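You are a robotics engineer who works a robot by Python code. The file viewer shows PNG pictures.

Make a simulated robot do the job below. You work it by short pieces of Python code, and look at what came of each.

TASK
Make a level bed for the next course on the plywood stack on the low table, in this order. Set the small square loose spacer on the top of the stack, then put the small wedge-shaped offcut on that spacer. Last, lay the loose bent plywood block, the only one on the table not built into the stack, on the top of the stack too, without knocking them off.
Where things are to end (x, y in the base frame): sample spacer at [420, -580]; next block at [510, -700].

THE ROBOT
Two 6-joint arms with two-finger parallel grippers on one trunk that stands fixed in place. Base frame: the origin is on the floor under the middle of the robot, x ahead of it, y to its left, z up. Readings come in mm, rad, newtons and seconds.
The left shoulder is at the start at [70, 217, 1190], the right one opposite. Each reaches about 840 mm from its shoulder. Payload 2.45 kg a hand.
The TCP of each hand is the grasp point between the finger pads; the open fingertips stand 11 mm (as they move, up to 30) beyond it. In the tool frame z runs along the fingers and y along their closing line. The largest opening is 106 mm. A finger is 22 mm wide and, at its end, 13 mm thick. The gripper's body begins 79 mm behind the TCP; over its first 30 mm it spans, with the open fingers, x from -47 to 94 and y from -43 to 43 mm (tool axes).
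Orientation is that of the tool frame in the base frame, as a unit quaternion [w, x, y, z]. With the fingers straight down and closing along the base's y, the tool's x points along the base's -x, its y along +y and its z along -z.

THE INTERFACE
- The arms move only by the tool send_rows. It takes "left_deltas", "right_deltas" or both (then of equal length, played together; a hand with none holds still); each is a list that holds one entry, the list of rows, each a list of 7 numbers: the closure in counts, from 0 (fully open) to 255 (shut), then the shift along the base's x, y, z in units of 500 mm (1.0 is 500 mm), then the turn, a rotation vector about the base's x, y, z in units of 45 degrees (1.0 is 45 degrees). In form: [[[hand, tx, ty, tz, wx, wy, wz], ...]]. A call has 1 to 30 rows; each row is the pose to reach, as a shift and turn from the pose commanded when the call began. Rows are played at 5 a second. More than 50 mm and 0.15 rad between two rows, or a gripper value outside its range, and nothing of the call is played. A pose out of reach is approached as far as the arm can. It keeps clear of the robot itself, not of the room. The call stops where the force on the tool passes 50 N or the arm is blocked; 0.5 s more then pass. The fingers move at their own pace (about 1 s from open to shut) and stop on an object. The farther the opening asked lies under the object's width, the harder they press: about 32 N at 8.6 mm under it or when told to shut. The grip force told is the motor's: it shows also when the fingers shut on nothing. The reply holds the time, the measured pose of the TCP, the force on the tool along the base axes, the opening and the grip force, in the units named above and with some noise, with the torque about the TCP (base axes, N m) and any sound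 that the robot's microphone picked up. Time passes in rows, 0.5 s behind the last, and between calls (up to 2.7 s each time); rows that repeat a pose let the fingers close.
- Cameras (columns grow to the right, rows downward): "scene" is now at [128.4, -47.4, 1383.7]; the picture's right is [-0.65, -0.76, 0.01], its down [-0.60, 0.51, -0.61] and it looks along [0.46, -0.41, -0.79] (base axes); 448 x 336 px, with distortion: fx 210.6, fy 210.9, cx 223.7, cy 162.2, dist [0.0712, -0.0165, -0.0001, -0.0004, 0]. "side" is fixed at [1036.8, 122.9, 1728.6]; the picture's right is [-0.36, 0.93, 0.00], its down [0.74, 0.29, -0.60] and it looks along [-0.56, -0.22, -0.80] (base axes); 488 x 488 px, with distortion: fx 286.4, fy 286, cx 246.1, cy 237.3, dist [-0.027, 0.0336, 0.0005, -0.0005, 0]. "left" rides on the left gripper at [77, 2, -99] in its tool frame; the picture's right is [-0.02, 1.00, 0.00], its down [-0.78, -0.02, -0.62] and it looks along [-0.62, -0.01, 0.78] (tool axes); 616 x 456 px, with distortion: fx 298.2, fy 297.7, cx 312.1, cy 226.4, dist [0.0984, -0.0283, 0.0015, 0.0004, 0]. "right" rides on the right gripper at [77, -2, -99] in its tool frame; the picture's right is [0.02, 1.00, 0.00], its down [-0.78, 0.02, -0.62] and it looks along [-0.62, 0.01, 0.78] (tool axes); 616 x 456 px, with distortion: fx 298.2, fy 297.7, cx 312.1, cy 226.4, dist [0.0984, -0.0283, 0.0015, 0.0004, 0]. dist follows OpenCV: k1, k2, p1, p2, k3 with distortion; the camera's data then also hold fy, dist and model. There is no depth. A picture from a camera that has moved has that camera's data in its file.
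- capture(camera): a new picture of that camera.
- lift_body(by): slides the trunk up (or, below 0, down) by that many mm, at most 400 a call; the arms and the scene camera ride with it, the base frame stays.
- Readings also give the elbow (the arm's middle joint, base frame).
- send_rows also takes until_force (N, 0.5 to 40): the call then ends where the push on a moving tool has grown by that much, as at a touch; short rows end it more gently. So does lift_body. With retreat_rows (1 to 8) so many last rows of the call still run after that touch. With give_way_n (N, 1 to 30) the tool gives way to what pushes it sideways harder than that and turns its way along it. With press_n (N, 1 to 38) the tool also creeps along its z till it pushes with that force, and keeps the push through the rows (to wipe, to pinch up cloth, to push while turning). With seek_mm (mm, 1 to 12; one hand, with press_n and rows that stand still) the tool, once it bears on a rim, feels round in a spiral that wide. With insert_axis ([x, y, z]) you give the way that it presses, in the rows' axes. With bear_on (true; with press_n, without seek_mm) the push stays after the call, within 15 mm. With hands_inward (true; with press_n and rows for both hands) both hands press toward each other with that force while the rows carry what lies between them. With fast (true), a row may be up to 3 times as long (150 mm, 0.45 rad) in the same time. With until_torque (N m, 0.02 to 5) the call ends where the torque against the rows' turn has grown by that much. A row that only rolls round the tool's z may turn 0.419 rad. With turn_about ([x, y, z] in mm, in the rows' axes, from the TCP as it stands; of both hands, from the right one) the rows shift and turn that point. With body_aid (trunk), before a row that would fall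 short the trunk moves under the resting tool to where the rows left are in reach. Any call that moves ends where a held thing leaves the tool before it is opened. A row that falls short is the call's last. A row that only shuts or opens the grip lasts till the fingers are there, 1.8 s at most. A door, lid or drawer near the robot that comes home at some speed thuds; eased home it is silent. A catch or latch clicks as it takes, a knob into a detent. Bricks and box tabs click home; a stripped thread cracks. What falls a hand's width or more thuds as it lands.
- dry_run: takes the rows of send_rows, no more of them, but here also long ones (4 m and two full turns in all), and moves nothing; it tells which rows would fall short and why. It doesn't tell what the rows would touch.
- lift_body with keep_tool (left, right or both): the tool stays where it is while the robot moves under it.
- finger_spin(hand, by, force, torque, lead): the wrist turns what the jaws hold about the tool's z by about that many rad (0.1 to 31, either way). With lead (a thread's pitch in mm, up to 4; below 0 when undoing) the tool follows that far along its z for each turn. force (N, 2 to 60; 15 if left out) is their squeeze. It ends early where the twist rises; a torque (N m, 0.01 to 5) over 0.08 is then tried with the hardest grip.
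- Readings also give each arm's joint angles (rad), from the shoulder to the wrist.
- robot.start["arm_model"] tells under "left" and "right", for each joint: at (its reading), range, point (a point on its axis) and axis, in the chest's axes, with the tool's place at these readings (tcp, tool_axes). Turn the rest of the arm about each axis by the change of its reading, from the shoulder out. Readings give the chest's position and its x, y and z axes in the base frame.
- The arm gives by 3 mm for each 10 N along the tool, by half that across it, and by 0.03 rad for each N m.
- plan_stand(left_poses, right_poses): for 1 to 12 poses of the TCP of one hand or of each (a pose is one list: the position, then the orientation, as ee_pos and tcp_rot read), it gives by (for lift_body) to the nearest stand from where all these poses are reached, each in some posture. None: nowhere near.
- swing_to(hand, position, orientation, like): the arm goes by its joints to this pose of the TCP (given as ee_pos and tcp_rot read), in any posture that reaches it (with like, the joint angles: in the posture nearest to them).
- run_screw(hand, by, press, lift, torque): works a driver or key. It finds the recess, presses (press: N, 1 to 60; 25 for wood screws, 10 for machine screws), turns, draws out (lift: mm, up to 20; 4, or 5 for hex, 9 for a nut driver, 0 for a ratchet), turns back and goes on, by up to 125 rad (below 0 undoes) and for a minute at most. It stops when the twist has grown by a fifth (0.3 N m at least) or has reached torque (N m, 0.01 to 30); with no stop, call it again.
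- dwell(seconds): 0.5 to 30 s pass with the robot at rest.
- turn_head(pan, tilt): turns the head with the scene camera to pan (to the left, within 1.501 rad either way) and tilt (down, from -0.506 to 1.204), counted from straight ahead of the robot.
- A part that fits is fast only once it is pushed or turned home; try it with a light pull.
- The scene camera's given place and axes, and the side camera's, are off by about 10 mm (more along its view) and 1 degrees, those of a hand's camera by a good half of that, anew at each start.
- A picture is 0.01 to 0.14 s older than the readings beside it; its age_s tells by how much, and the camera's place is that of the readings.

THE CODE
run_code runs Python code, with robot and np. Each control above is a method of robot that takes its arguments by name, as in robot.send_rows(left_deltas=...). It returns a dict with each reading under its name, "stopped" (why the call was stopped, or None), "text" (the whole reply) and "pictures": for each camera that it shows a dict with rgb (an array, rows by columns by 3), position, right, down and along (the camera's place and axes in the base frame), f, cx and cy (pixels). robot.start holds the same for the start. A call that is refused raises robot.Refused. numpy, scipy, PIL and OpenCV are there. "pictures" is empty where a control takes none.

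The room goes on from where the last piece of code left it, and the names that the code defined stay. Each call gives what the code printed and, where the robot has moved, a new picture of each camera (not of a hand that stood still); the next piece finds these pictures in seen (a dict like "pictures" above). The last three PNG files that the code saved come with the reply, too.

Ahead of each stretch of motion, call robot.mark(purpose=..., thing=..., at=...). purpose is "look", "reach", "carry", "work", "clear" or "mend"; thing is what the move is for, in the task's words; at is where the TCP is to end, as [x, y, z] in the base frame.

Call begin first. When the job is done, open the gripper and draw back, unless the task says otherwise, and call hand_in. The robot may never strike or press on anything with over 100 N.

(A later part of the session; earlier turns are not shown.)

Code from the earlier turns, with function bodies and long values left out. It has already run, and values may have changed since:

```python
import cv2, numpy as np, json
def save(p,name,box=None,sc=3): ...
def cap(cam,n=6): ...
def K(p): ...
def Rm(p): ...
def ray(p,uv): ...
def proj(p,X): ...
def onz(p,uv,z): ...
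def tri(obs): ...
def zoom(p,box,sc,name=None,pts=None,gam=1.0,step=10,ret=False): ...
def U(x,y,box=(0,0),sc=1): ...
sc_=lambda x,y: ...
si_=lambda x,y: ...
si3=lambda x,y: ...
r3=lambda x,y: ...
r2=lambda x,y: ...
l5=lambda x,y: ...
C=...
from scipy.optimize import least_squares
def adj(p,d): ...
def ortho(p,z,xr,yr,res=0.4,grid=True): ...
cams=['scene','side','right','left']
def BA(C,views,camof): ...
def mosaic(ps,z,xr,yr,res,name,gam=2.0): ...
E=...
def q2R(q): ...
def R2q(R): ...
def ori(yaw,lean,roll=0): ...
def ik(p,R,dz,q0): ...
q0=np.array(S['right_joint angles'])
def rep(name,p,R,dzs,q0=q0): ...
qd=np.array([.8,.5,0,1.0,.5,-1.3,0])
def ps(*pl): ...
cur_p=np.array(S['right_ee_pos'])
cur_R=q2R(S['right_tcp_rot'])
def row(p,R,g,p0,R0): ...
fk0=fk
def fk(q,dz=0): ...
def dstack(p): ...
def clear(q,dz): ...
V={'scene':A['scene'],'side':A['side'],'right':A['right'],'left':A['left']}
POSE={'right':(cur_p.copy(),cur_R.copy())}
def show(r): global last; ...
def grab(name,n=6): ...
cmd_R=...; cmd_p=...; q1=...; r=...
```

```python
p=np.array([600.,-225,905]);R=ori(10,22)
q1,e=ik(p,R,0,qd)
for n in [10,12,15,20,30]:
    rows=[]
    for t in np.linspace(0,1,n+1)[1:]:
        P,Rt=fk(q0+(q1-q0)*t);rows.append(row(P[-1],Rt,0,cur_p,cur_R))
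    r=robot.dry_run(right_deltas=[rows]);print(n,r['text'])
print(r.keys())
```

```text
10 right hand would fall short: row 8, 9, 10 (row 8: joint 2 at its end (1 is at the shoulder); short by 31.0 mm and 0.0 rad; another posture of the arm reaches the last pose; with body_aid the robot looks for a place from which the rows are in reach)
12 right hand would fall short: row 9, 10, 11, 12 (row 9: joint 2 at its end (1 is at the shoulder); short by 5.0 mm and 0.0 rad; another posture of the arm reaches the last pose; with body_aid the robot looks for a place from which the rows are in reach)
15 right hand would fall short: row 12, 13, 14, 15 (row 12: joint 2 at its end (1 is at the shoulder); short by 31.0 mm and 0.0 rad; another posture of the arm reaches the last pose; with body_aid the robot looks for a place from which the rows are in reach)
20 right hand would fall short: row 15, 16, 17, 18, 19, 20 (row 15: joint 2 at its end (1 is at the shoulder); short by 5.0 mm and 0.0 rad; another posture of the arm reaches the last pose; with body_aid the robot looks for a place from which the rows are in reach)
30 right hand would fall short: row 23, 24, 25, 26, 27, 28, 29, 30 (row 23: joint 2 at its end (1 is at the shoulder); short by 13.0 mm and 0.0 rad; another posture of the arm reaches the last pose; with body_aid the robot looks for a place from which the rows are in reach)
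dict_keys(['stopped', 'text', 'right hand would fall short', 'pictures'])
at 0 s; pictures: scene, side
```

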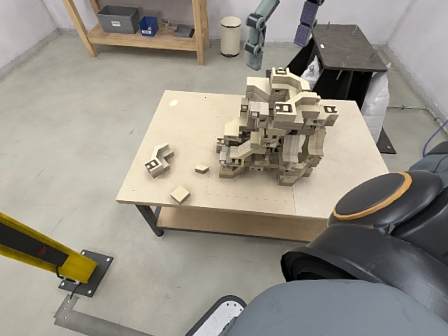

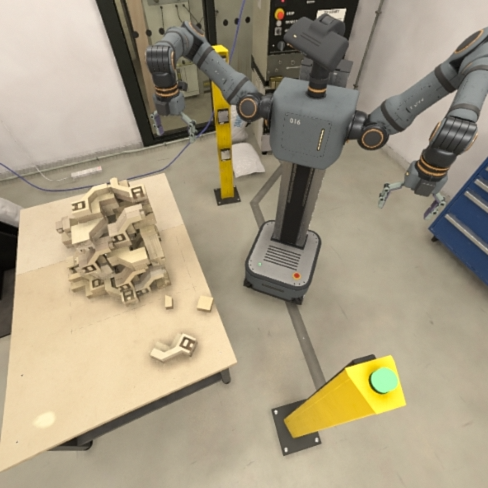

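```python
robot.mark(purpose='reach',thing='small square loose spacer',at=[606,-221,567])
def tryswing(cands,minc=100):
    global cmd_p,cmd_R
    for p,R,lk in cands:
        p=np.array(p,float)
        q1,e=ik(p,R,0,qd)
        cl=np.min([clear(q0+(q1-q0)*t,0) for t in np.linspace(0,1,15)],0)
        print(p,q1.round(2).tolist(),round(e,1),cl)
        if e>0.5 or cl.min()<minc: continue
        try:
            r=robot.swing_to(hand='right',position=p.tolist(),orientation=list(map(float,R2q(R))),**({'like':q1.tolist()} if lk else {}))
        except robot.Refused as ex:
            print('refused',ex);continue
        cmd_p,cmd_R=p,R
        show(r);print(r['text']);grab('right1');return True
tryswing([([600,-225,905],ori(10,22),0),([610,-225,980],ori(10,32),0)])
```

```text
[ 600. -225.  905.] [0.47, 0.12, 0.0, 1.74, 0.19, -1.82, -0.11] 0.0 [212.2 185.7 115.  133.2]
refused it found no way there; nothing moved
[ 610. -225.  980.] [0.53, 0.17, 0.0, 1.87, 0.27, -1.82, -0.06] 0.0 [210.  201.4 147.1 162.5]
refused it found no way there; nothing moved
at 0 s; pictures: scene, side
```

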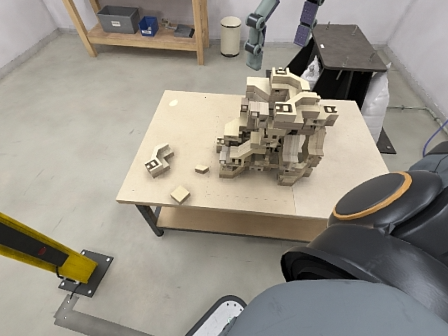

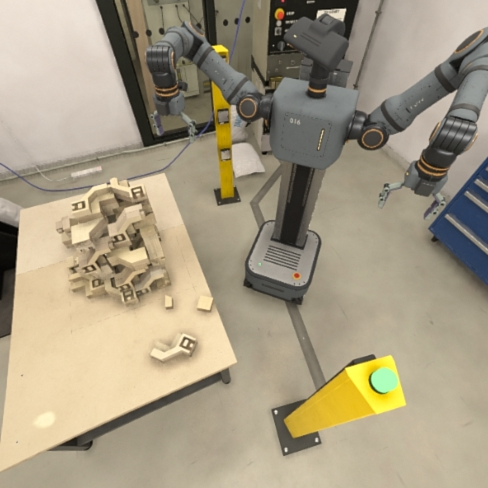

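```python
def jpath(qs,n):
    qs=np.array(qs);s=np.r_[0,np.cumsum(np.linalg.norm(np.diff(qs,axis=0),axis=1))];s/=s[-1]
    return [np.array([np.interp(t,s,qs[:,j]) for j in range(7)]) for t in np.linspace(0,1,n+1)[1:]]
p=np.array([600.,-225,905]);R=ori(10,22)
q1,e=ik(p,R,0,qd)
for n in [12,20]:
  for b in [2,4,7,10,15,25]:
    rows=[]
    for q in jpath([q0,q1],n):
        P,Rt=fk(q);w=np.exp(-((q[1]-np.pi/2)/.4)**2)
        rows.append(row(P[-1]+[0,-b*w,0],Rt,0,cur_p,cur_R))
    r=robot.dry_run(right_deltas=[rows]);print(n,b,r['text'][:200])
```

```text
12 2 right hand would fall short: row 9, 10, 11, 12 (row 9: joint 2 at its end (1 is at the shoulder); short by 5.0 mm and 0.0 rad; another posture of the arm reaches the last pose; with body_aid the robot
12 4 right hand would fall short: row 9, 10, 11, 12 (row 9: joint 2 at its end (1 is at the shoulder); short by 5.0 mm and 0.0 rad; another posture of the arm reaches the last pose; with body_aid the robot
12 7 right hand would fall short: row 9, 10, 11, 12 (row 9: joint 2 at its end (1 is at the shoulder); short by 5.0 mm and 0.0 rad; another posture of the arm reaches the last pose; with body_aid the robot
12 10 right hand would fall short: row 9, 10, 11, 12 (row 9: joint 2 at its end (1 is at the shoulder); short by 5.0 mm and 0.0 rad; another posture of the arm reaches the last pose; with body_aid the robot
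12 15 right hand would fall short: row 9, 10, 11, 12 (row 9: joint 2 at its end (1 is at the shoulder); short by 5.0 mm and 0.0 rad; another posture of the arm reaches the last pose; with body_aid the robot
12 25 right hand would fall short: row 9, 10, 11, 12 (row 9: joint 2 at its end (1 is at the shoulder); short by 5.0 mm and 0.0 rad; another posture of the arm reaches the last pose; with body_aid the robot
20 2 right hand would fall short: row 15, 16, 17, 18, 19, 20 (row 15: joint 2 at its end (1 is at the shoulder); short by 5.0 mm and 0.0 rad; another posture of the arm reaches the last pose; with body_aid
20 4 right hand would fall short: row 15, 16, 17, 18, 19, 20 (row 15: joint 2 at its end (1 is at the shoulder); short by 5.0 mm and 0.0 rad; another posture of the arm reaches the last pose; with body_aid
20 7 right hand would fall short: row 15, 16, 17, 18, 19, 20 (row 15: joint 2 at its end (1 is at the shoulder); short by 5.0 mm and 0.0 rad; another posture of the arm reaches the last pose; with body_aid
20 10 right hand would fall short: row 15, 16, 17, 18, 19, 20 (row 15: joint 2 at its end (1 is at the shoulder); short by 5.0 mm and 0.0 rad; another posture of the arm reaches the last pose; with body_aid
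20 15 right hand would fall short: row 15, 16, 17, 18, 19, 20 (row 15: joint 2 at its end (1 is at the shoulder); short by 5.0 mm and 0.0 rad; another posture of the arm reaches the last pose; with body_aid
20 25 right hand would fall short: row 15, 16, 17, 18, 19, 20 (row 15: joint 2 at its end (1 is at the shoulder); short by 5.0 mm and 0.0 rad; another posture of the arm reaches the last pose; with body_aid
at 0 s; pictures: scene, side
```

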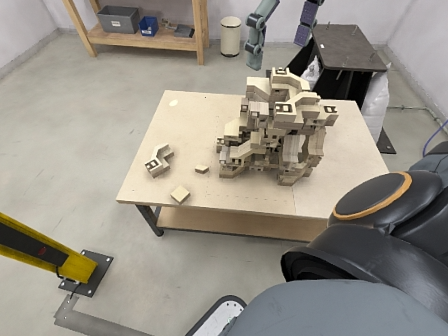

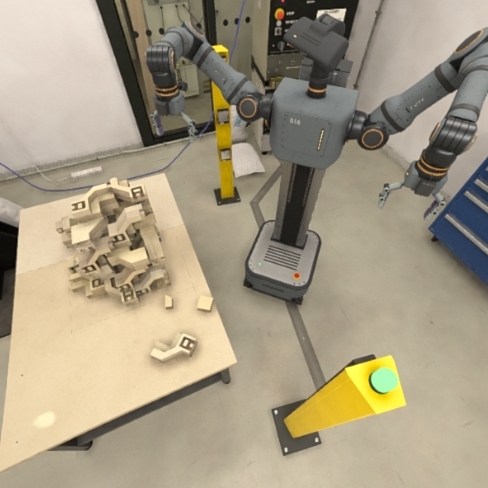

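```python
for n in [12,24]:
 for c in [np.pi/2,1.35,1.8]:
  for b in [4,10,20,35]:
    rows=[]
    for q in jpath([q0,q1],n):
        P,Rt=fk(q);w=np.exp(-((q[1]-c)/.3)**2)
        rows.append(row(P[-1]+[-b*w,0,0],Rt,0,cur_p,cur_R))
    r=robot.dry_run(right_deltas=[rows]);print(n,round(c,2),b,r['text'][:170])
```

```text
12 1.57 4 right hand would fall short: row 9, 10, 11, 12 (row 9: joint 2 at its end (1 is at the shoulder); short by 5.0 mm and 0.0 rad; another posture of the arm reaches the last
12 1.57 10 right hand would fall short: row 9, 10, 11, 12 (row 9: joint 2 at its end (1 is at the shoulder); short by 5.0 mm and 0.0 rad; another posture of the arm reaches the last
12 1.57 20 every row is in reach
12 1.57 35 right hand would fall short: row 3, 4, 5 (row 3: the arm can't take that pose from this posture; short by 19.0 mm and 0.035 rad; another posture of the arm reaches the la
12 1.35 4 right hand would fall short: row 9, 10, 11, 12 (row 9: joint 2 at its end (1 is at the shoulder); short by 5.0 mm and 0.0 rad; another posture of the arm reaches the last
12 1.35 10 right hand would fall short: row 9, 10, 11, 12 (row 9: joint 2 at its end (1 is at the shoulder); short by 5.0 mm and 0.0 rad; another posture of the arm reaches the last
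12 1.35 20 right hand would fall short: row 9, 10, 11, 12 (row 9: joint 2 at its end (1 is at the shoulder); short by 5.0 mm and 0.0 rad; another posture of the arm reaches the last
12 1.35 35 right hand would fall short: row 4, 5 (row 4: the arm can't take that pose from this posture; short by 20.0 mm and 0.035 rad; another posture of the arm reaches the last 
12 1.8 4 right hand would fall short: row 9, 10, 11, 12 (row 9: joint 2 at its end (1 is at the shoulder); short by 5.0 mm and 0.0 rad; another posture of the arm reaches the last
12 1.8 10 right hand would fall short: row 9, 10, 11, 12 (row 9: joint 2 at its end (1 is at the shoulder); short by 5.0 mm and 0.0 rad; another posture of the arm reaches the last
12 1.8 20 right hand would fall short: row 9, 10, 11, 12 (row 9: joint 2 at its end (1 is at the shoulder); short by 5.0 mm and 0.0 rad; another posture of the arm reaches the last
12 1.8 35 right hand would fall short: row 2, 3, 9, 10, 11, 12 (row 2: joint 5 at its end (1 is at the shoulder); short by 10.0 mm and 0.017 rad; another posture of the arm reaches
24 1.57 4 right hand would fall short: row 18, 19, 20, 21, 22, 23, 24 (row 18: joint 2 at its end (1 is at the shoulder); short by 4.0 mm and 0.0 rad; another posture of the arm re
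24 1.57 10 right hand would fall short: row 18, 19, 20, 21, 22, 23, 24 (row 18: joint 2 at its end (1 is at the shoulder); short by 4.0 mm and 0.0 rad; another posture of the arm re
24 1.57 20 every row is in reach
24 1.57 35 right hand would fall short: row 5, 6, 7, 8, 9 (row 5: the arm can't take that pose from this posture; short by 4.0 mm and 0.017 rad; another posture of the arm reaches t
24 1.35 4 right hand would fall short: row 18, 19, 20, 21, 22, 23, 24 (row 18: joint 2 at its end (1 is at the shoulder); short by 4.0 mm and 0.0 rad; another posture of the arm re
24 1.35 10 right hand would fall short: row 18, 19, 20, 21, 22, 23, 24 (row 18: joint 2 at its end (1 is at the shoulder); short by 4.0 mm and 0.0 rad; another posture of the arm re
24 1.35 20 every row is in reach
24 1.35 35 right hand would fall short: row 7, 8, 9, 10 (row 7: the arm can't take that pose from this posture; short by 4.0 mm and 0.0 rad; another posture of the arm reaches the l
24 1.8 4 right hand would fall short: row 18, 19, 20, 21, 22, 23, 24 (row 18: joint 2 at its end (1 is at the shoulder); short by 4.0 mm and 0.0 rad; another posture of the arm re
24 1.8 10 right hand would fall short: row 18, 19, 20, 21, 22, 23, 24 (row 18: joint 2 at its end (1 is at the shoulder); short by 4.0 mm and 0.0 rad; another posture of the arm re
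24 1.8 20 right hand would fall short: row 18, 19, 20, 21, 22, 23, 24 (row 18: joint 2 at its end (1 is at the shoulder); short by 4.0 mm and 0.0 rad; another posture of the arm re
24 1.8 35 right hand would fall short: row 4, 5, 6, 7, 18, 19, 20, 21, 22, 23, 24 (row 4: joint 5 at its end (1 is at the shoulder); short by 9.0 mm and 0.017 rad; another posture
at 0 s; pictures: scene, side
```

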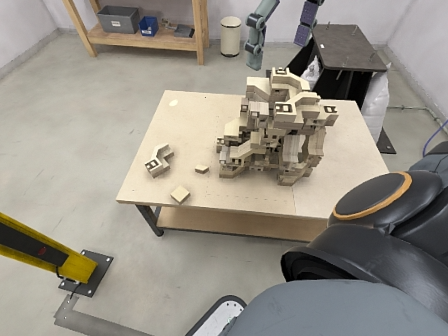

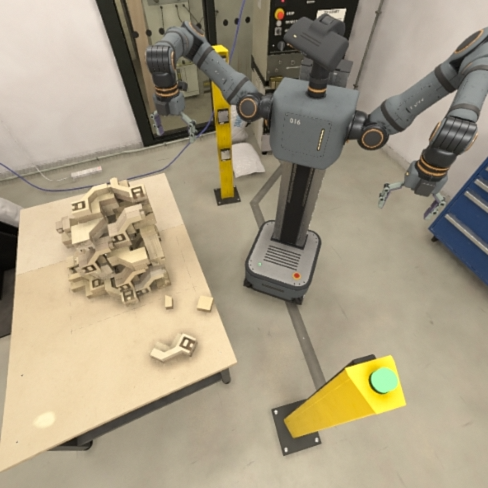

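```python
n=24;b=23;c=1.48
poses=[]
for q in jpath([q0,q1],n):
    P,Rt=fk(q);w=np.exp(-((q[1]-c)/.3)**2);poses.append((P[-1]+[-b*w,0,0],Rt))
rows=[row(a,b_,0,cur_p,cur_R) for a,b_ in poses]
t=robot.dry_run(right_deltas=[rows])['text'];print(t)
if t.startswith('every'):
    robot.mark(purpose='reach',thing='small square loose spacer',at=[606,-221,567])
    r=robot.send_rows(right_deltas=[rows[:15]]);show(r);print(r['text'])
    cmd_p,cmd_R=poses[14];print(cmd_p,R2q(cmd_R));grab('right1')
```

```text
right hand would fall short: row 7, 8 (row 7: the arm can't take that pose from this posture; short by 7.0 mm and 0.017 rad; another posture of the arm reaches the last pose; with body_aid the robot looks for a place from which the rows are in reach)
at 0 s; pictures: scene, side
```

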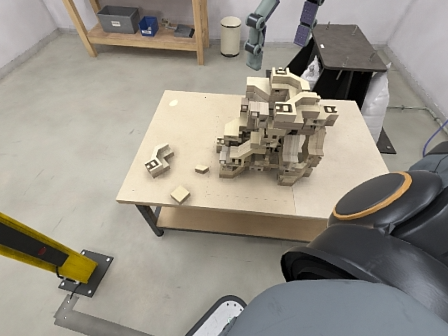

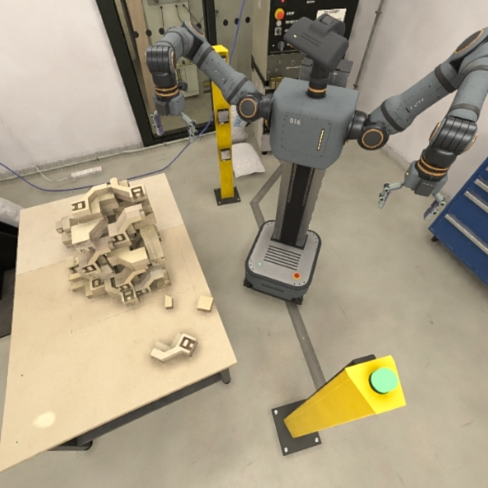

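```python
for b,c in [(20,1.48),(19,1.48),(20,np.pi/2)]:
    poses=[]
    for q in jpath([q0,q1],24):
        P,Rt=fk(q);w=np.exp(-((q[1]-c)/.3)**2);poses.append((P[-1]+[-b*w,0,0],Rt))
    rows=[row(a,b_,0,cur_p,cur_R) for a,b_ in poses]
    t=robot.dry_run(right_deltas=[rows])['text'];print(b,c,t)
    if t.startswith('every'):
        robot.mark(purpose='reach',thing='small square loose spacer',at=[606,-221,567])
        r=robot.send_rows(right_deltas=[rows[:15]]);show(r);print(r['text'])
        cmd_p,cmd_R=poses[14];print(cmd_p,R2q(cmd_R));grab('right1');break
```

```text
20 1.48 every row is in reach
stop None t 4.8
  right_ee_pos [435.9, -410.7, 1123.1]
  right_tcp_rot [0.098, -0.07, 0.993, 0.0]
  right_wrist_force [-0.9, 0.1, -0.4]
  right_moment [-0.06, -0.08, -0.01]
  right_finger_gap 106.2
  right_gripper_force 0.4
  right_joint angles [0.496, 1.473, 0.0, 1.941, 1.606, -1.871, 0.258]
  chest position [11.5, 7.5, 1190.8]
time_s: 4.8
left_ee_pos: [398.8, 338.8, 1178.8]
left_tcp_rot: [0.003, 0.0, 1.0, -0.002]
left_wrist_force: [-0.7, 0.8, 0.0]
left_moment: [0.03, -0.06, 0.0]
left_finger_gap: 106.1
left_gripper_force: 0.0
left_joint angles: [0.12, 2.555, 0.0, 1.957, 2.541, -1.356, 0.209]
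left_elbow: [66.8, 383.5, 1441.3]
right_ee_pos: [435.9, -410.7, 1123.1]
right_tcp_rot: [0.098, -0.07, 0.993, 0.0]
right_wrist_force: [-0.9, 0.1, -0.4]
right_moment: [-0.06, -0.08, -0.01]
right_finger_gap: 106.2
right_gripper_force: 0.4
right_joint angles: [0.496, 1.473, 0.0, 1.941, 1.606, -1.871, 0.258]
right_elbow: [111.9, -513.8, 1178.1]
right hand out of reach, approached as far as the arm can: row 8 (row 8: the arm can't take that pose from this posture; short by 19.0 mm and 0.035 rad)
right joints allow a turn about the tool's z of: [2.618, -3.142]
trunk travel left (down, up): [-663.0, 277.0]
chest position: [11.5, 7.5, 1190.8]
chest axes: [[0.9999, 0.0052, -0.0092], [-0.0053, 1.0, -0.0066], [0.0091, 0.0066, 0.9999]]
head pan, tilt: [-0.721, 0.906]
[ 545.7 -384.8  997.1] [np.float64(0.18860828692218023), np.float64(-0.08523939205238153), np.float64(0.9783075202173206), np.float64(0.00869229734063078)]
at 5 s; pictures: scene, right, side
```

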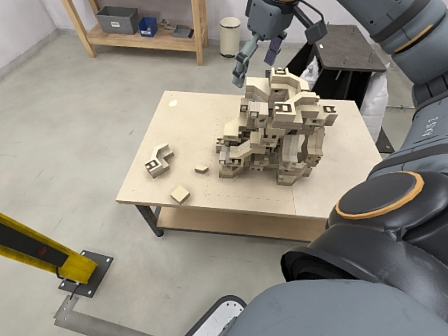

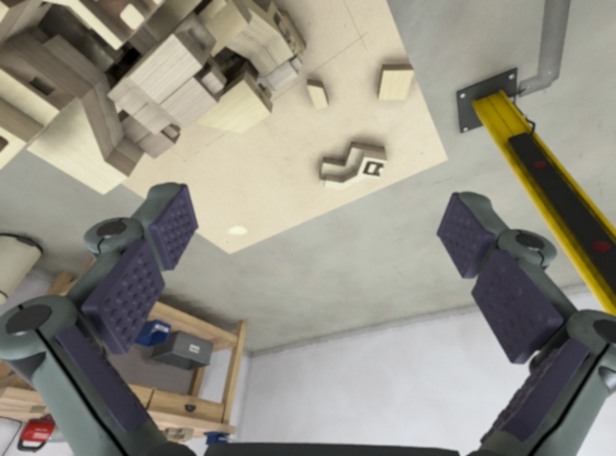

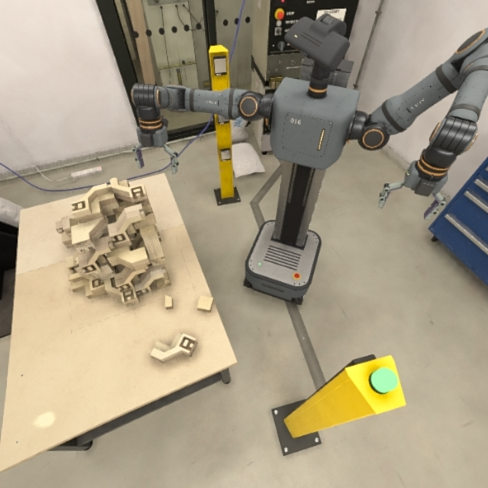

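```python
def state():
    return np.array(last['right_ee_pos']),q2R(last['right_tcp_rot']),np.array(last['right_joint angles'])
p_,R_,q_=state()
print(fk(q_)[0][[3,-1]],fk0(q_)[0][[3,-1]],p_,poses[7][0])
q1,e=ik(np.array([600.,-225,905]),ori(10,15),0,qd);print(q1.round(2).tolist())
poses=[(fk(q)[0][-1],fk(q)[1]) for q in jpath([q_,q1],14)]
print(np.min([clear(q,0) for q in jpath([q_,q1],14)],0))
print(np.array([a for a,b in poses]))
rows=[row(a,b_,0,p_,R_) for a,b_ in poses]
print(robot.dry_run(right_deltas=[rows])['text'])
```

```text
[[ 125.7 -505.6 1181.1]
 [ 437.7 -410.4 1120.5]] [[ 113.9 -512.6 1177.9]
 [ 426.6 -417.  1121.2]] [ 435.9 -410.7 1123.1] [ 442.  -421.6 1101.2]
[0.56, 0.09, 0.0, 1.63, 0.15, -1.92, -0.13]
[207.8 188.2 125.  145.9]
[[ 456.4 -412.6 1105.3]
 [ 474.4 -412.7 1089.4]
 [ 491.6 -410.5 1072.7]
 [ 508.1 -406.  1055.5]
 [ 523.5 -399.  1037.9]
 [ 537.8 -389.5 1020.1]
 [ 551.  -377.5 1002.4]
 [ 562.7 -362.8  985.1]
 [ 573.1 -345.6  968.3]
 [ 581.9 -325.8  952.6]
 [ 589.  -303.7  938.1]
 [ 594.5 -279.4  925.1]
 [ 598.2 -253.1  914. ]
 [ 600.  -225.   905. ]]
right hand would fall short: row 9, 10, 11, 12, 13, 14 (row 9: joint 2 at its end (1 is at the shoulder); short by 15.0 mm and 0.0 rad; another posture of the arm reaches the last pose; with body_aid the robot looks for a place from which the rows are in reach)
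at 5 s; pictures: scene, side
```

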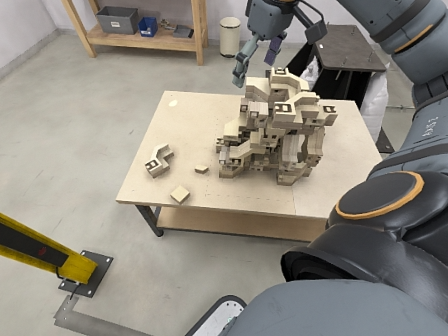

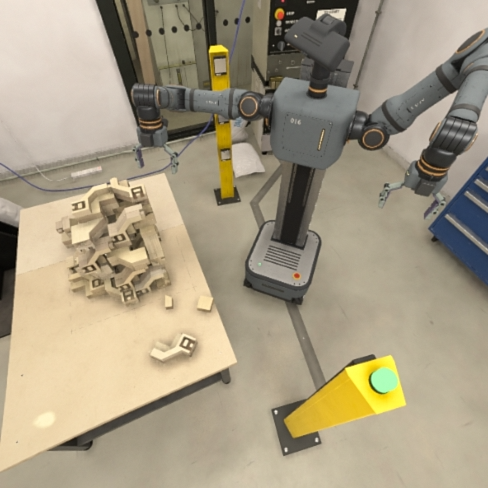

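```python
qstart=q0.copy();q0=q_.copy()
ok=False
for p,R in [([600.,-225,905],ori(10,18)),([600.,-225,950],ori(10,28))]:
    p=np.array(p);q1,e=ik(p,R,0,qd)
    try:
        r=robot.swing_to(hand='right',position=p.tolist(),orientation=list(map(float,R2q(R))),like=q1.tolist())
        cmd_p,cmd_R=p,R;show(r);grab('right2');ok=True;break
    except robot.Refused as ex: print(ex)
if not ok:
    pe,Re=np.array([600.,-225,905]),ori(10,18)
    for d in [(10,0,-30),(20,0,-30),(0,0,-30),(20,20,-30),(0,20,-30),(30,0,-20),(30,0,0),(10,-10,-40),(20,0,-45)]:
        for k in [1,2,3]:
            rows=[row(p_+np.array(d)*i,R_,0,p_,R_) for i in range(1,k+1)]+[row(pe,Re,0,p_,R_)]
            print(d,k,robot.dry_run(right_deltas=[rows])['text'][:130])
```

```text
it found no way there; nothing moved
it found no way there; nothing moved
(10, 0, -30) 1 right hand would fall short: row 2 (row 2: joint 5 at its end (1 is at the shoulder); short by 252.0 mm and 0.087 rad; another pos
(10, 0, -30) 2 right hand would fall short: row 3 (row 3: joint 5 at its end (1 is at the shoulder); short by 213.0 mm and 0.087 rad; another pos
(10, 0, -30) 3 every row is in reach
(20, 0, -30) 1 right hand would fall short: row 2 (row 2: joint 5 at its end (1 is at the shoulder); short by 280.0 mm and 0.105 rad; another pos
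(20, 0, -30) 2 right hand would fall short: row 3 (row 3: joint 5 at its end (1 is at the shoulder); short by 252.0 mm and 0.105 rad; another pos
(20, 0, -30) 3 right hand would fall short: row 4 (row 4: joint 5 at its end (1 is at the shoulder); short by 212.0 mm and 0.105 rad; another pos
(0, 0, -30) 1 right hand would fall short: row 1, 2 (row 1: the arm can't take that pose from this posture; short by 9.0 mm and 0.0 rad; another
(0, 0, -30) 2 right hand would fall short: row 1, 2, 3 (row 1: the arm can't take that pose from this posture; short by 9.0 mm and 0.0 rad; anot
(0, 0, -30) 3 right hand would fall short: row 1, 2, 3 (row 1: the arm can't take that pose from this posture; short by 9.0 mm and 0.0 rad; anot
(20, 20, -30) 1 right hand would fall short: row 1, 2 (row 1: joint 5 at its end (1 is at the shoulder); short by 21.0 mm and 0.0 rad; another pos
(20, 20, -30) 2 right hand would fall short: row 1, 2, 3 (row 1: joint 5 at its end (1 is at the shoulder); short by 21.0 mm and 0.0 rad; another 
(20, 20, -30) 3 right hand would fall short: row 1, 2, 3, 4 (row 1: joint 5 at its end (1 is at the shoulder); short by 21.0 mm and 0.0 rad; anoth
(0, 20, -30) 1 right hand would fall short: row 2 (row 2: joint 5 at its end (1 is at the shoulder); short by 258.0 mm and 0.105 rad; another pos
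(0, 20, -30) 2 right hand would fall short: row 3 (row 3: joint 5 at its end (1 is at the shoulder); short by 224.0 mm and 0.105 rad; another pos
(0, 20, -30) 3 right hand would fall short: row 4 (row 4: joint 5 at its end (1 is at the shoulder); short by 203.0 mm and 0.105 rad; another pos
(30, 0, -20) 1 right hand would fall short: row 1, 2 (row 1: joint 5 at its end (1 is at the shoulder); short by 30.0 mm and 0.0 rad; another pos
(30, 0, -20) 2 right hand would fall short: row 1, 2, 3 (row 1: joint 5 at its end (1 is at the shoulder); short by 30.0 mm and 0.0 rad; another 
(30, 0, -20) 3 right hand would fall short: row 1, 2, 3, 4 (row 1: joint 5 at its end (1 is at the shoulder); short by 30.0 mm and 0.0 rad; anoth
(30, 0, 0) 1 right hand would fall short: row 1, 2 (row 1: joint 5 at its end (1 is at the shoulder); short by 28.0 mm and 0.0 rad; another pos
(30, 0, 0) 2 right hand would fall short: row 1, 2, 3 (row 1: joint 5 at its end (1 is at the shoulder); short by 28.0 mm and 0.0 rad; another 
(30, 0, 0) 3 right hand would fall short: row 1, 2, 3, 4 (row 1: joint 5 at its end (1 is at the shoulder); short by 28.0 mm and 0.0 rad; anoth
(10, -10, -40) 1 right hand would fall short: row 2 (row 2: joint 2 at its end (1 is at the shoulder); short by 153.0 mm and 0.052 rad; another pos
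(10, -10, -40) 2 right hand would fall short: row 2 (row 2: the arm can't take that pose from this posture; short by 32.0 mm and 0.0 rad; another p
(10, -10, -40) 3 right hand would fall short: row 2, 3 (row 2: the arm can't take that pose from this posture; short by 32.0 mm and 0.0 rad; anothe
(20, 0, -45) 1 right hand would fall short: row 2 (row 2: joint 5 at its end (1 is at the shoulder); short by 244.0 mm and 0.105 rad; another pos
(20, 0, -45) 2 right hand would fall short: row 3 (row 3: joint 5 at its end (1 is at the shoulder); short by 162.0 mm and 0.07 rad; another post
(20, 0, -45) 3 every row is in reach
at 5 s; pictures: scene, right, side
```

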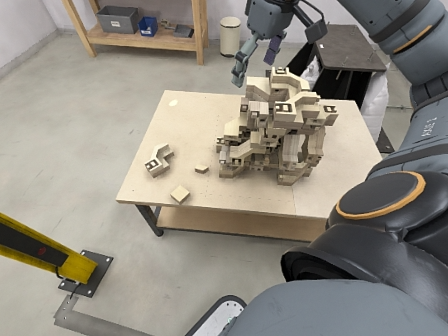

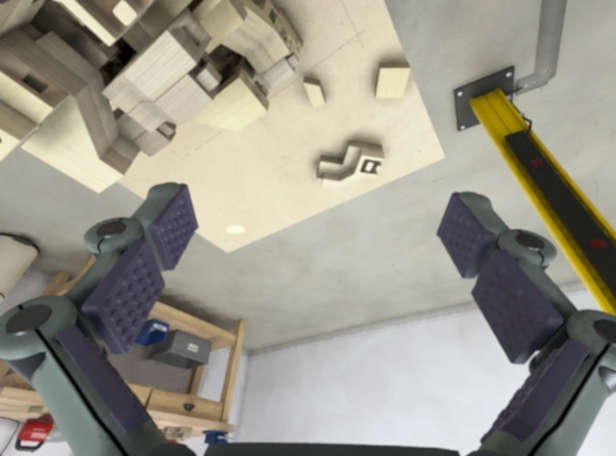

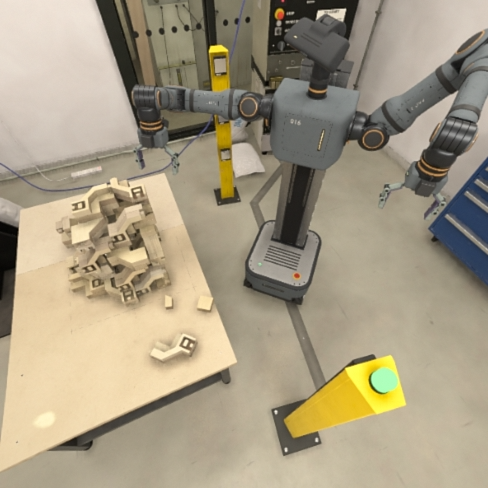

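```python
r=robot.capture(camera='right');print(r['text'])
if 'right_ee_pos' in r: last=r
grab('right1')
p_,R_,q_=state()
pe,Re=np.array([600.,-225,905]),ori(10,18)
q1,e=ik(pe,Re,0,qd)
for d,k in [((10,0,-30),3),((12,3,-30),3),((10,5,-30),3),((8,3,-20),5),((6,0,-15),6),((5,3,-15),7)]:
    poses=[(p_+np.array(d)*i,R_) for i in range(1,k+1)]
    qm,e=ik(*poses[-1],0,qd)
    poses+=[(fk(q)[0][-1],fk(q)[1]) for q in jpath([qm,q1],10)]
    cl=np.min([clear(q,0) for q in [qm]+jpath([qm,q1],10)],0)
    rows=[row(a,b_,0,p_,R_) for a,b_ in poses]
    print(d,k,qm.round(2).tolist(),round(e,1),cl,robot.dry_run(right_deltas=[rows])['text'][:150])
```

```text
taken
(10, 0, -30) 3 [0.26, 1.42, 0.0, 1.94, 1.46, -1.67, 0.24] 0.0 [217.1 180.3  86.2 119. ] every row is in reach
(12, 3, -30) 3 [0.37, 1.23, 0.0, 1.93, 1.32, -1.84, 0.23] 0.0 [213.7 185.6 103.1 139.6] every row is in reach
(10, 5, -30) 3 [0.33, 1.29, 0.0, 1.97, 1.37, -1.79, 0.27] 0.0 [215.6 185.9 104.3 138. ] every row is in reach
(8, 3, -20) 5 [0.38, 1.16, 0.0, 1.94, 1.26, -1.87, 0.23] 0.0 [214.1 187.2 104.6 142.5] every row is in reach
(6, 0, -15) 6 [0.34, 1.28, 0.0, 1.91, 1.36, -1.79, 0.21] 0.0 [214.9 182.7  95.1 130.6] every row is in reach
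(5, 3, -15) 7 [0.33, 1.2, 0.0, 1.97, 1.29, -1.82, 0.26] 0.0 [215.7 186.9 104.1 141.7] every row is in reach
at 5 s; pictures: scene, side
```

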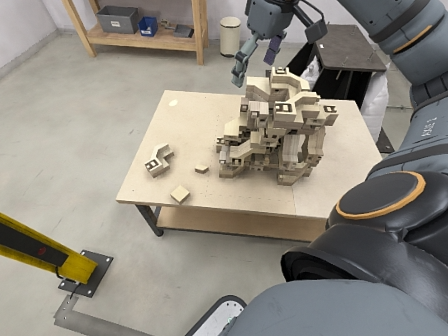

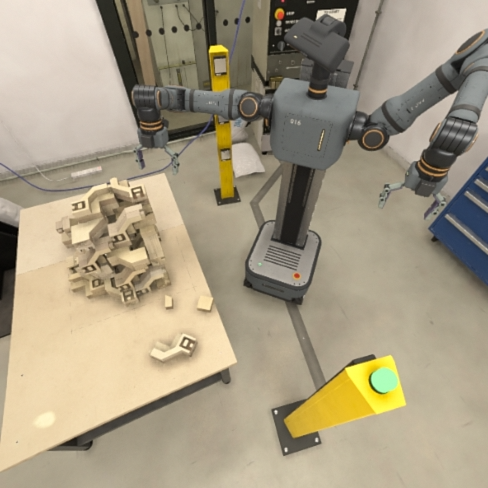

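```python
d,k=(8,3,-20),5
poses=[(p_+np.array(d)*i,R_) for i in range(1,k+1)]
qm,e=ik(*poses[-1],0,qd)
poses+=[(fk(q)[0][-1],fk(q)[1]) for q in jpath([qm,q1],10)]
robot.mark(purpose='reach',thing='small square loose spacer',at=[606,-221,567])
r=robot.send_rows(right_deltas=[[row(a,b_,0,p_,R_) for a,b_ in poses[:6]]]);show(r);print(poses[5][0]);print([l for l in r['text'].split('\n') if 'reach' in l])
if r['right_joint angles'][1]<1.3 and 'out of reach' not in r['text']:
    grab('right2')
    r=robot.send_rows(right_deltas=[[row(a,b_,0,*poses[5]) for a,b_ in poses[6:]]]);show(r);print(r['text'])
    grab('right3')
```

```text
stop None t 7.0
  right_ee_pos [489.7, -392.3, 1007.3]
  right_tcp_rot [0.121, -0.072, 0.99, 0.011]
  right_wrist_force [-0.1, 0.3, -0.7]
  right_moment [0.02, 0.02, 0.03]
  right_finger_gap 106.2
  right_gripper_force 0.1
  right_joint angles [0.337, 1.143, 0.0, 1.925, 1.236, -1.78, 0.208]
  chest position [12.7, 7.9, 1190.6]
[ 493.8 -390.8 1008.7]
[]
stop None t 10.2
  right_ee_pos [595.9, -227.4, 903.3]
  right_tcp_rot [0.167, -0.091, 0.982, 0.02]
  right_wrist_force [-0.8, -1.0, 0.8]
  right_moment [0.03, -0.01, 0.02]
  right_finger_gap 106.2
  right_gripper_force 0.1
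  right_joint angles [0.485, 0.138, 0.0, 1.724, 0.223, -1.864, -0.12]
  chest position [13.1, 8.4, 1189.7]
time_s: 10.2
left_ee_pos: [399.3, 340.6, 1176.6]
left_tcp_rot: [0.0, 0.0, 1.0, -0.002]
left_wrist_force: [0.6, -0.4, -0.5]
left_moment: [0.02, 0.02, 0.02]
left_finger_gap: 106.1
left_gripper_force: 0.1
left_joint angles: [0.129, 2.559, 0.0, 1.96, 2.545, -1.361, 0.211]
left_elbow: [64.6, 381.1, 1437.9]
right_ee_pos: [595.9, -227.4, 903.3]
right_tcp_rot: [0.167, -0.091, 0.982, 0.02]
right_wrist_force: [-0.8, -1.0, 0.8]
right_moment: [0.03, -0.01, 0.02]
right_finger_gap: 106.2
right_gripper_force: 0.1
right_joint angles: [0.485, 0.138, 0.0, 1.724, 0.223, -1.864, -0.12]
right_elbow: [234.4, -257.3, 942.4]
right joints allow a turn about the tool's z of: [3.142, -2.793]
trunk travel left (down, up): [-661.0, 279.0]
chest position: [13.1, 8.4, 1189.7]
chest axes: [[0.9999, 0.0059, -0.0118], [-0.006, 1.0, -0.0079], [0.0118, 0.008, 0.9999]]
head pan, tilt: [-0.721, 0.906]
at 10 s; pictures: scene, right, side
```

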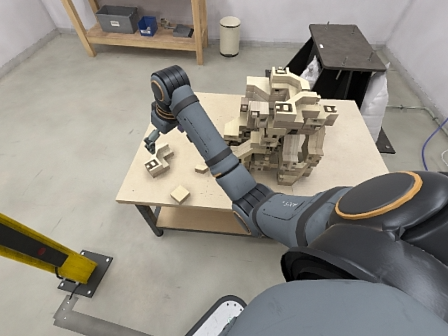

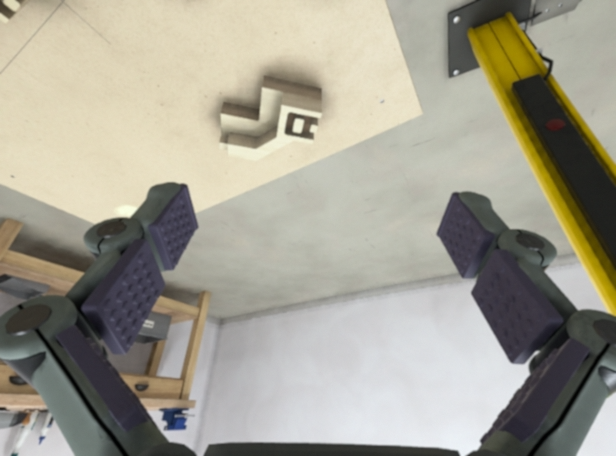

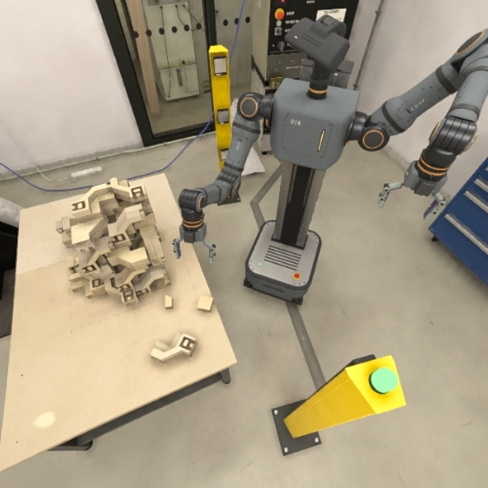

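```python
robot.mark(purpose='reach',thing='small square loose spacer',at=[606,-221,567])
r=robot.lift_body(by=-215);show(r)
grab('right4')
save(V['right4'],'a.png',None,2);save(V['right3'],'b.png',(0,0,616,260),2);save(V['right2'],'c.png',(0,0,616,260),2)
```

```text
stop None t 13.6
  right_ee_pos [594.3, -229.5, 688.3]
  right_tcp_rot [0.167, -0.091, 0.982, 0.02]
  right_wrist_force [0.4, 0.5, -0.8]
  right_moment [-0.01, -0.01, -0.02]
  right_finger_gap 106.2
  right_gripper_force 0.0
  right_joint angles [0.49, 0.133, 0.0, 1.716, 0.216, -1.861, -0.122]
  chest position [11.7, 7.7, 976.1]
at 14 s; pictures: scene, right, left, side, a.png, b.png, c.png
```

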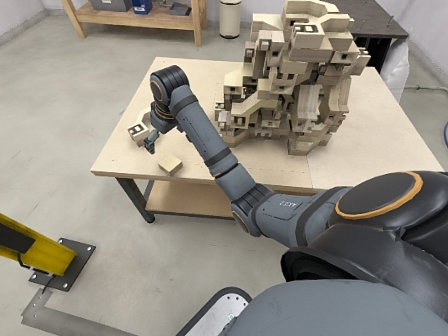

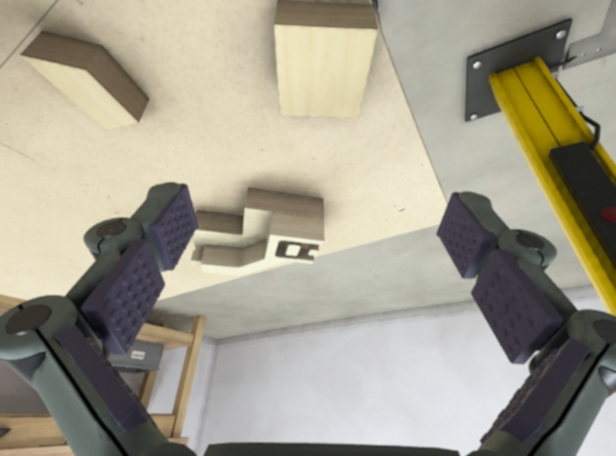

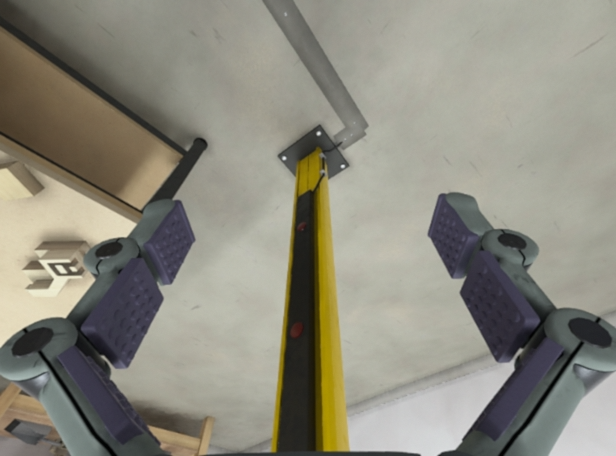

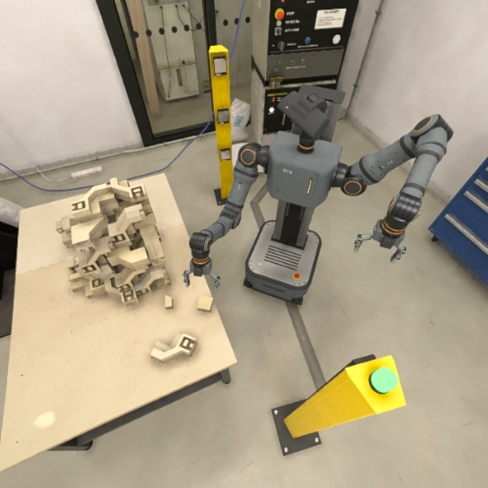

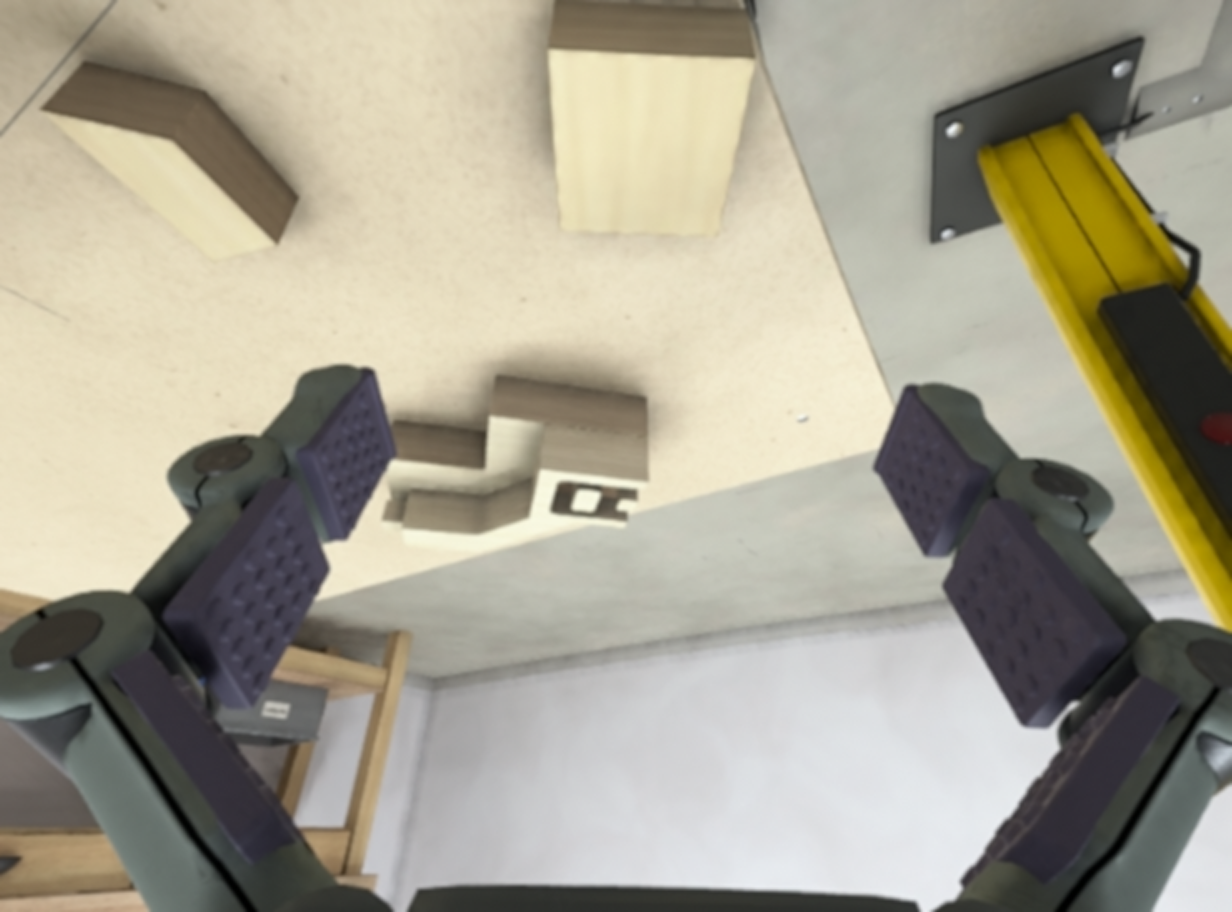

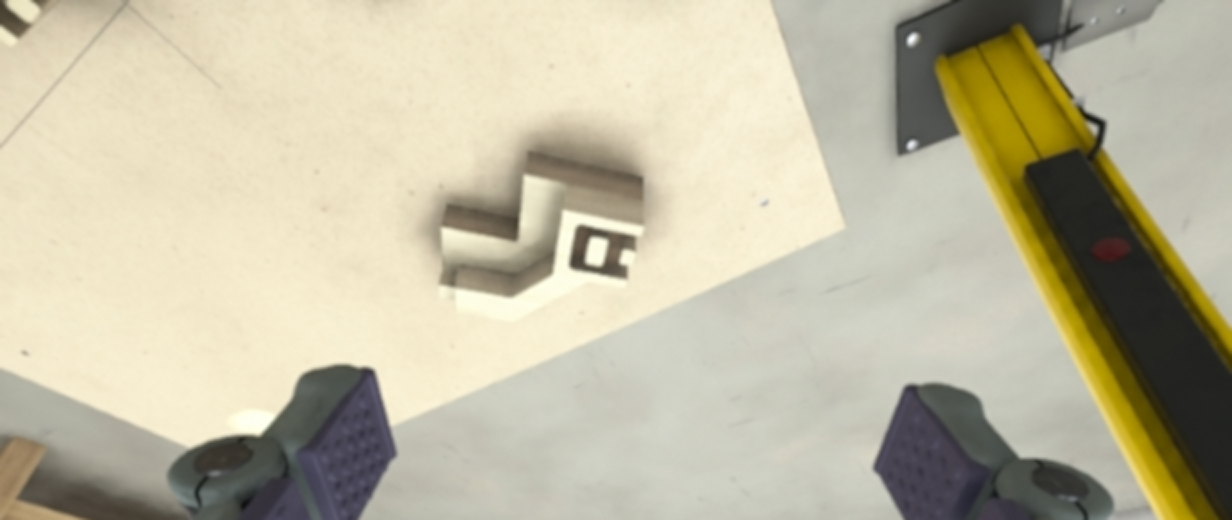

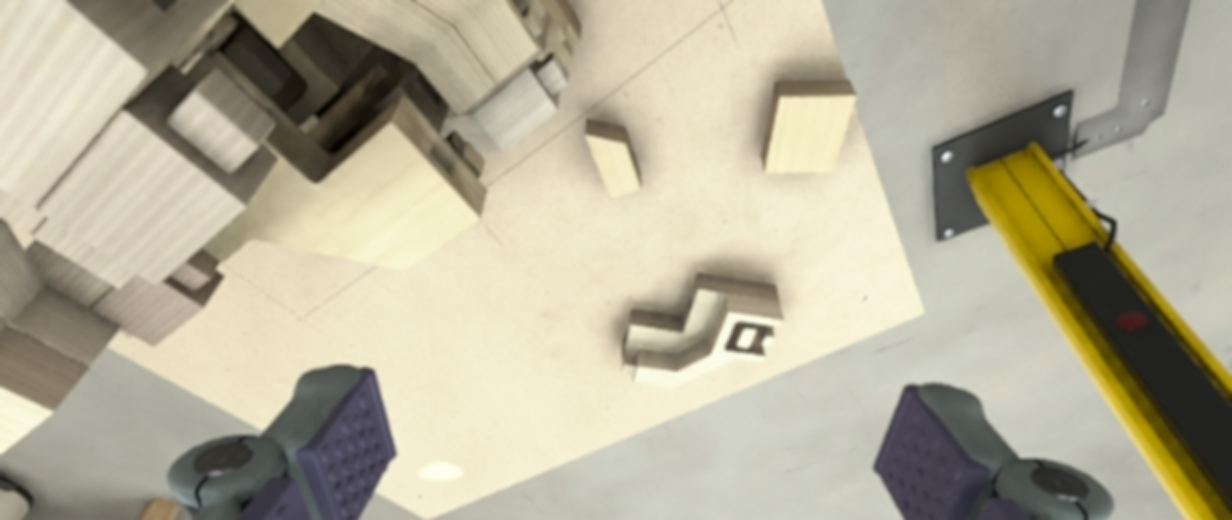

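```python
C.update({k:E[k] for k in ['w1','w2','w3','w4','l1','l3','base1','base2']})
def add(view,conv,**kw):
    for k,uv in kw.items(): C.setdefault(k,{})[view]=conv(*uv)
add('right4',r2,sp_a=(549,48),sp_b=(755,58),sp_c=(717,235),sp_d=(562,230),w1=(42,109),w2=(172,139),w3=(277,244),w4=(214,259),bl_peg=(586,500),dot1=(802,418),bolt1=(954,130),bolt2=(947,234),bolt3=(1122,69),
    wb1=(84,62),wb2=(203,90),wb3=(299,198),bb1=(497,375),bb2=(647,397),bm1=(489,415),bm2=(484,469),bt1=(539,470),bt2=(648,482),bt3=(530,516),bt4=(480,534))
add('right3',r2,bl_peg=(597,251),dot1=(764,203),tcorner=(846,227),bolt1=(912,39),bolt2=(911,145),dot3=(25,353),cross=(127,5),bb1=(529,152),bb2=(642,177),bm1=(524,173),bm2=(517,241),bt1=(563,209),bt2=(643,226),bt3=(552,273),bt4=(511,297))
add('right2',r2,sp_a=(777,95),sp_b=(856,95),sp_c=(835,172),sp_d=(765,172),w1=(585,133),w2=(624,143),w3=(639,189),w4=(611,197),bl_peg=(745,338),dot1=(864,299),tcorner=(925,313),bolt1=(946,157),bolt2=(948,233),bolt3=(1059,111),spot=(441,471),l1=(478,216),l3=(402,268),bt1=(729,312),bt2=(784,320),bm2=(683,331),wb1=(587,119),wb2=(624,126))
FING=[((10.5,-53,10.3),U(457,155,(130,165),8)),((-10.5,-53,10.3),U(548,497,(130,165),8)),((10.5,53,10.3),U(257,145,(420,175),8)),((-10.5,53,10.3),U(133,478,(420,175),8))]
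p00,R00=POSE['right']
camof=lambda v:[c for c in cams if v.startswith(c)][0]
from scipy.sparse import lil_matrix
def BA2(C,V,fs=2.0):
    keys=[k for k in C if len(C[k])>1]; vs=sorted({v for k in keys for v in C[k]})
    X0=np.array([tri([(V[c],uv) for c,uv in C[k].items()])[0] for k in keys])
    sig={'scene':(.015,12),'side':(.015,12),'right':(.008,5),'left':(.008,5)}
    ob={v:([i for i,k in enumerate(keys) if v in C[k]],np.array([C[k][v] for k in keys if v in C[k]])) for v in vs}
    n0=24+6*len(vs)
    def mk(x):
        D={c:x[6*i:6*i+6] for i,c in enumerate(cams)}
        return D,{v:adj(V[v],D[camof(v)]+x[24+6*i:30+6*i]) for i,v in enumerate(vs)}
    def f(x):
        D,W=mk(x);X=x[n0:].reshape(-1,3);r=[]
        for c in cams: r+=[D[c][:3]/sig[c][0],D[c][3:]/sig[c][1]]
        r.append((x[24:n0].reshape(-1,6)/([.002]*3+[.7]*3)).ravel())
        for v in vs: r.append(((proj(W[v],X[ob[v][0]])-ob[v][1])/0.5).ravel())
        r.append(((proj(adj(V['right'],D['right']),[p00+R00@np.array(a) for a,b in FING])-[b for a,b in FING])/fs).ravel())
        return np.concatenate(r)
    s=least_squares(f,np.r_[np.zeros(n0),X0.ravel()],x_scale=np.r_[np.tile([.01]*3+[5]*3,n0//6),np.ones(X0.size)*5],loss='soft_l1',f_scale=2)
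    D,W=mk(s.x);print('cost',s.cost,len(s.fun),'finger res',s.fun[-8:]*fs)
    for c in cams: print(c,np.degrees(D[c][:3]).round(2).tolist(),D[c][3:])
    return D,W,dict(zip(keys,s.x[n0:].reshape(-1,3)))
D1,W1,X1=BA2(C,V,200.)
D,W,X=BA2(C,V)
for k in X: print(k,X[k],X1[k])
```

```text
cost 939.5897462300651 386 finger res [ 8.3 -1.4  6.8 -4.6 -5.5 -3.3 -4.2 -6.4]
scene [0.04, -0.16, -0.47] [ 0.  -7.9 20.1]
side [-0.43, -0.59, -0.1] [  1.3   6.3 -12.4]
right [0.02, -0.23, 0.54] [-4.5  0.1  0.7]
left [0.29, 0.4, -0.26] [ 5.4 -2.4 -2.4]
cost 941.7891050427339 386 finger res [ 0.4  1.3  0.1 -0.3 -0.3  0.1 -0.3 -1.7]
scene [-0.05, 0.03, -0.49] [-1.  -5.2 25.6]
side [-0.24, -0.52, -0.03] [  2.7   8.6 -10.5]
right [0.17, -0.31, 0.6] [-4.  -2.3  6.8]
left [0.41, 0.25, -0.27] [ 6.3 -3.1  0.3]
tcorner [781.3  -1.5 531.8] [777.   -3.6 536.5]
dot1 [773.3 -78.3 532.5] [768.8 -80.4 537.3]
spot [1199.5 -562.   532.9] [1194.2 -564.6  536.7]
dot2 [1275.8 -599.   535.2] [1270.4 -601.8  538.8]
dot3 [1119.3 -754.8  528.6] [1113.7 -757.2  532.8]
cross [ 823.  -598.8  371.4] [ 817.2 -600.6  376.7]
sp_a [ 587.  -256.1  557.8] [ 582.7 -257.7  562.8]
sp_b [ 575.2 -198.   561.7] [ 571.  -199.5  566.8]
sp_c [ 633.8 -187.4  561.3] [ 629.5 -189.1  566.3]
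sp_d [ 644.5 -245.   560.4] [ 640.2 -246.7  565.4]
bl_peg [ 800.5 -209.6  591.6] [ 796.2 -211.5  596.2]
topA_peg [ 422.9 -561.9  948.6] [ 419.4 -562.9  954.4]
topB_peg [ 568.6 -713.1  950.4] [ 564.7 -714.3  956. ]
A_c1 [ 381.5 -560.8  948.3] [ 378.  -561.8  954.2]
A_c2 [ 424.8 -521.4  946.2] [ 421.4 -522.5  951.8]
A_l1 [ 361.  -583.2  916.6] [ 357.3 -584.2  922.5]
A_l2 [ 359.  -666.4  919.1] [ 355.2 -667.4  925.1]
A_l3 [ 397.3 -621.2  923.9] [ 393.6 -622.3  929.7]
B_k [ 482.4 -711.4  950.5] [ 478.5 -712.4  956.3]
B_k2 [ 530.7 -717.2  943.9] [ 526.8 -718.3  949.5]
B_l [ 505.5 -690.2  917.9] [ 501.6 -691.3  923.6]
bolt1 [826.9 220.3  26.9] [821.7 217.6  31.8]
bolt2 [956.4 309.4  28.5] [951.1 306.4  33. ]
w1 [ 640.  -403.6  560. ] [ 635.5 -405.2  565. ]
w2 [ 641.1 -370.2  559.8] [ 636.6 -371.8  564.8]
w3 [ 677.3 -349.7  559.9] [ 672.8 -351.4  564.8]
w4 [ 689.3 -373.7  561.1] [ 684.8 -375.4  566. ]
l1 [ 597.3 -459.9  766.7] [ 593.2 -461.4  771.9]
l3 [ 639.7 -505.2  767.8] [ 635.5 -506.7  772.9]
base1 [ 577.1 -416.3  533.4] [ 572.3 -417.9  538.8]
base2 [ 371.9 -597.4  525.3] [ 366.8 -598.4  531.7]
bolt3 [732.9 343.4  36.2] [728.1 341.1  40.9]
wb1 [ 639.3 -402.8  533.5] [ 634.7 -404.5  538.5]
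wb2 [ 641.1 -370.4  531.1] [ 636.5 -372.1  536.1]
bb1 [ 770.9 -267.5  533. ] [ 766.2 -269.4  537.8]
bb2 [ 771.  -179.7  533.8] [ 766.4 -181.7  538.6]
bm1 [ 767.9 -268.6  563.3] [ 763.2 -270.5  568.1]
bm2 [ 827.1 -270.2  563.3] [ 822.6 -272.2  567.8]
bt1 [ 768.4 -239.3  593.7] [ 764.  -241.2  598.4]
bt2 [ 770.1 -180.3  592.8] [ 765.7 -182.2  597.4]
bt3 [ 827.7 -239.7  592.1] [ 823.3 -241.7  596.6]
bt4 [ 859.8 -269.   592.4] [ 855.4 -271.   596.8]
at 14 s; pictures: none, as the robot has not moved
```

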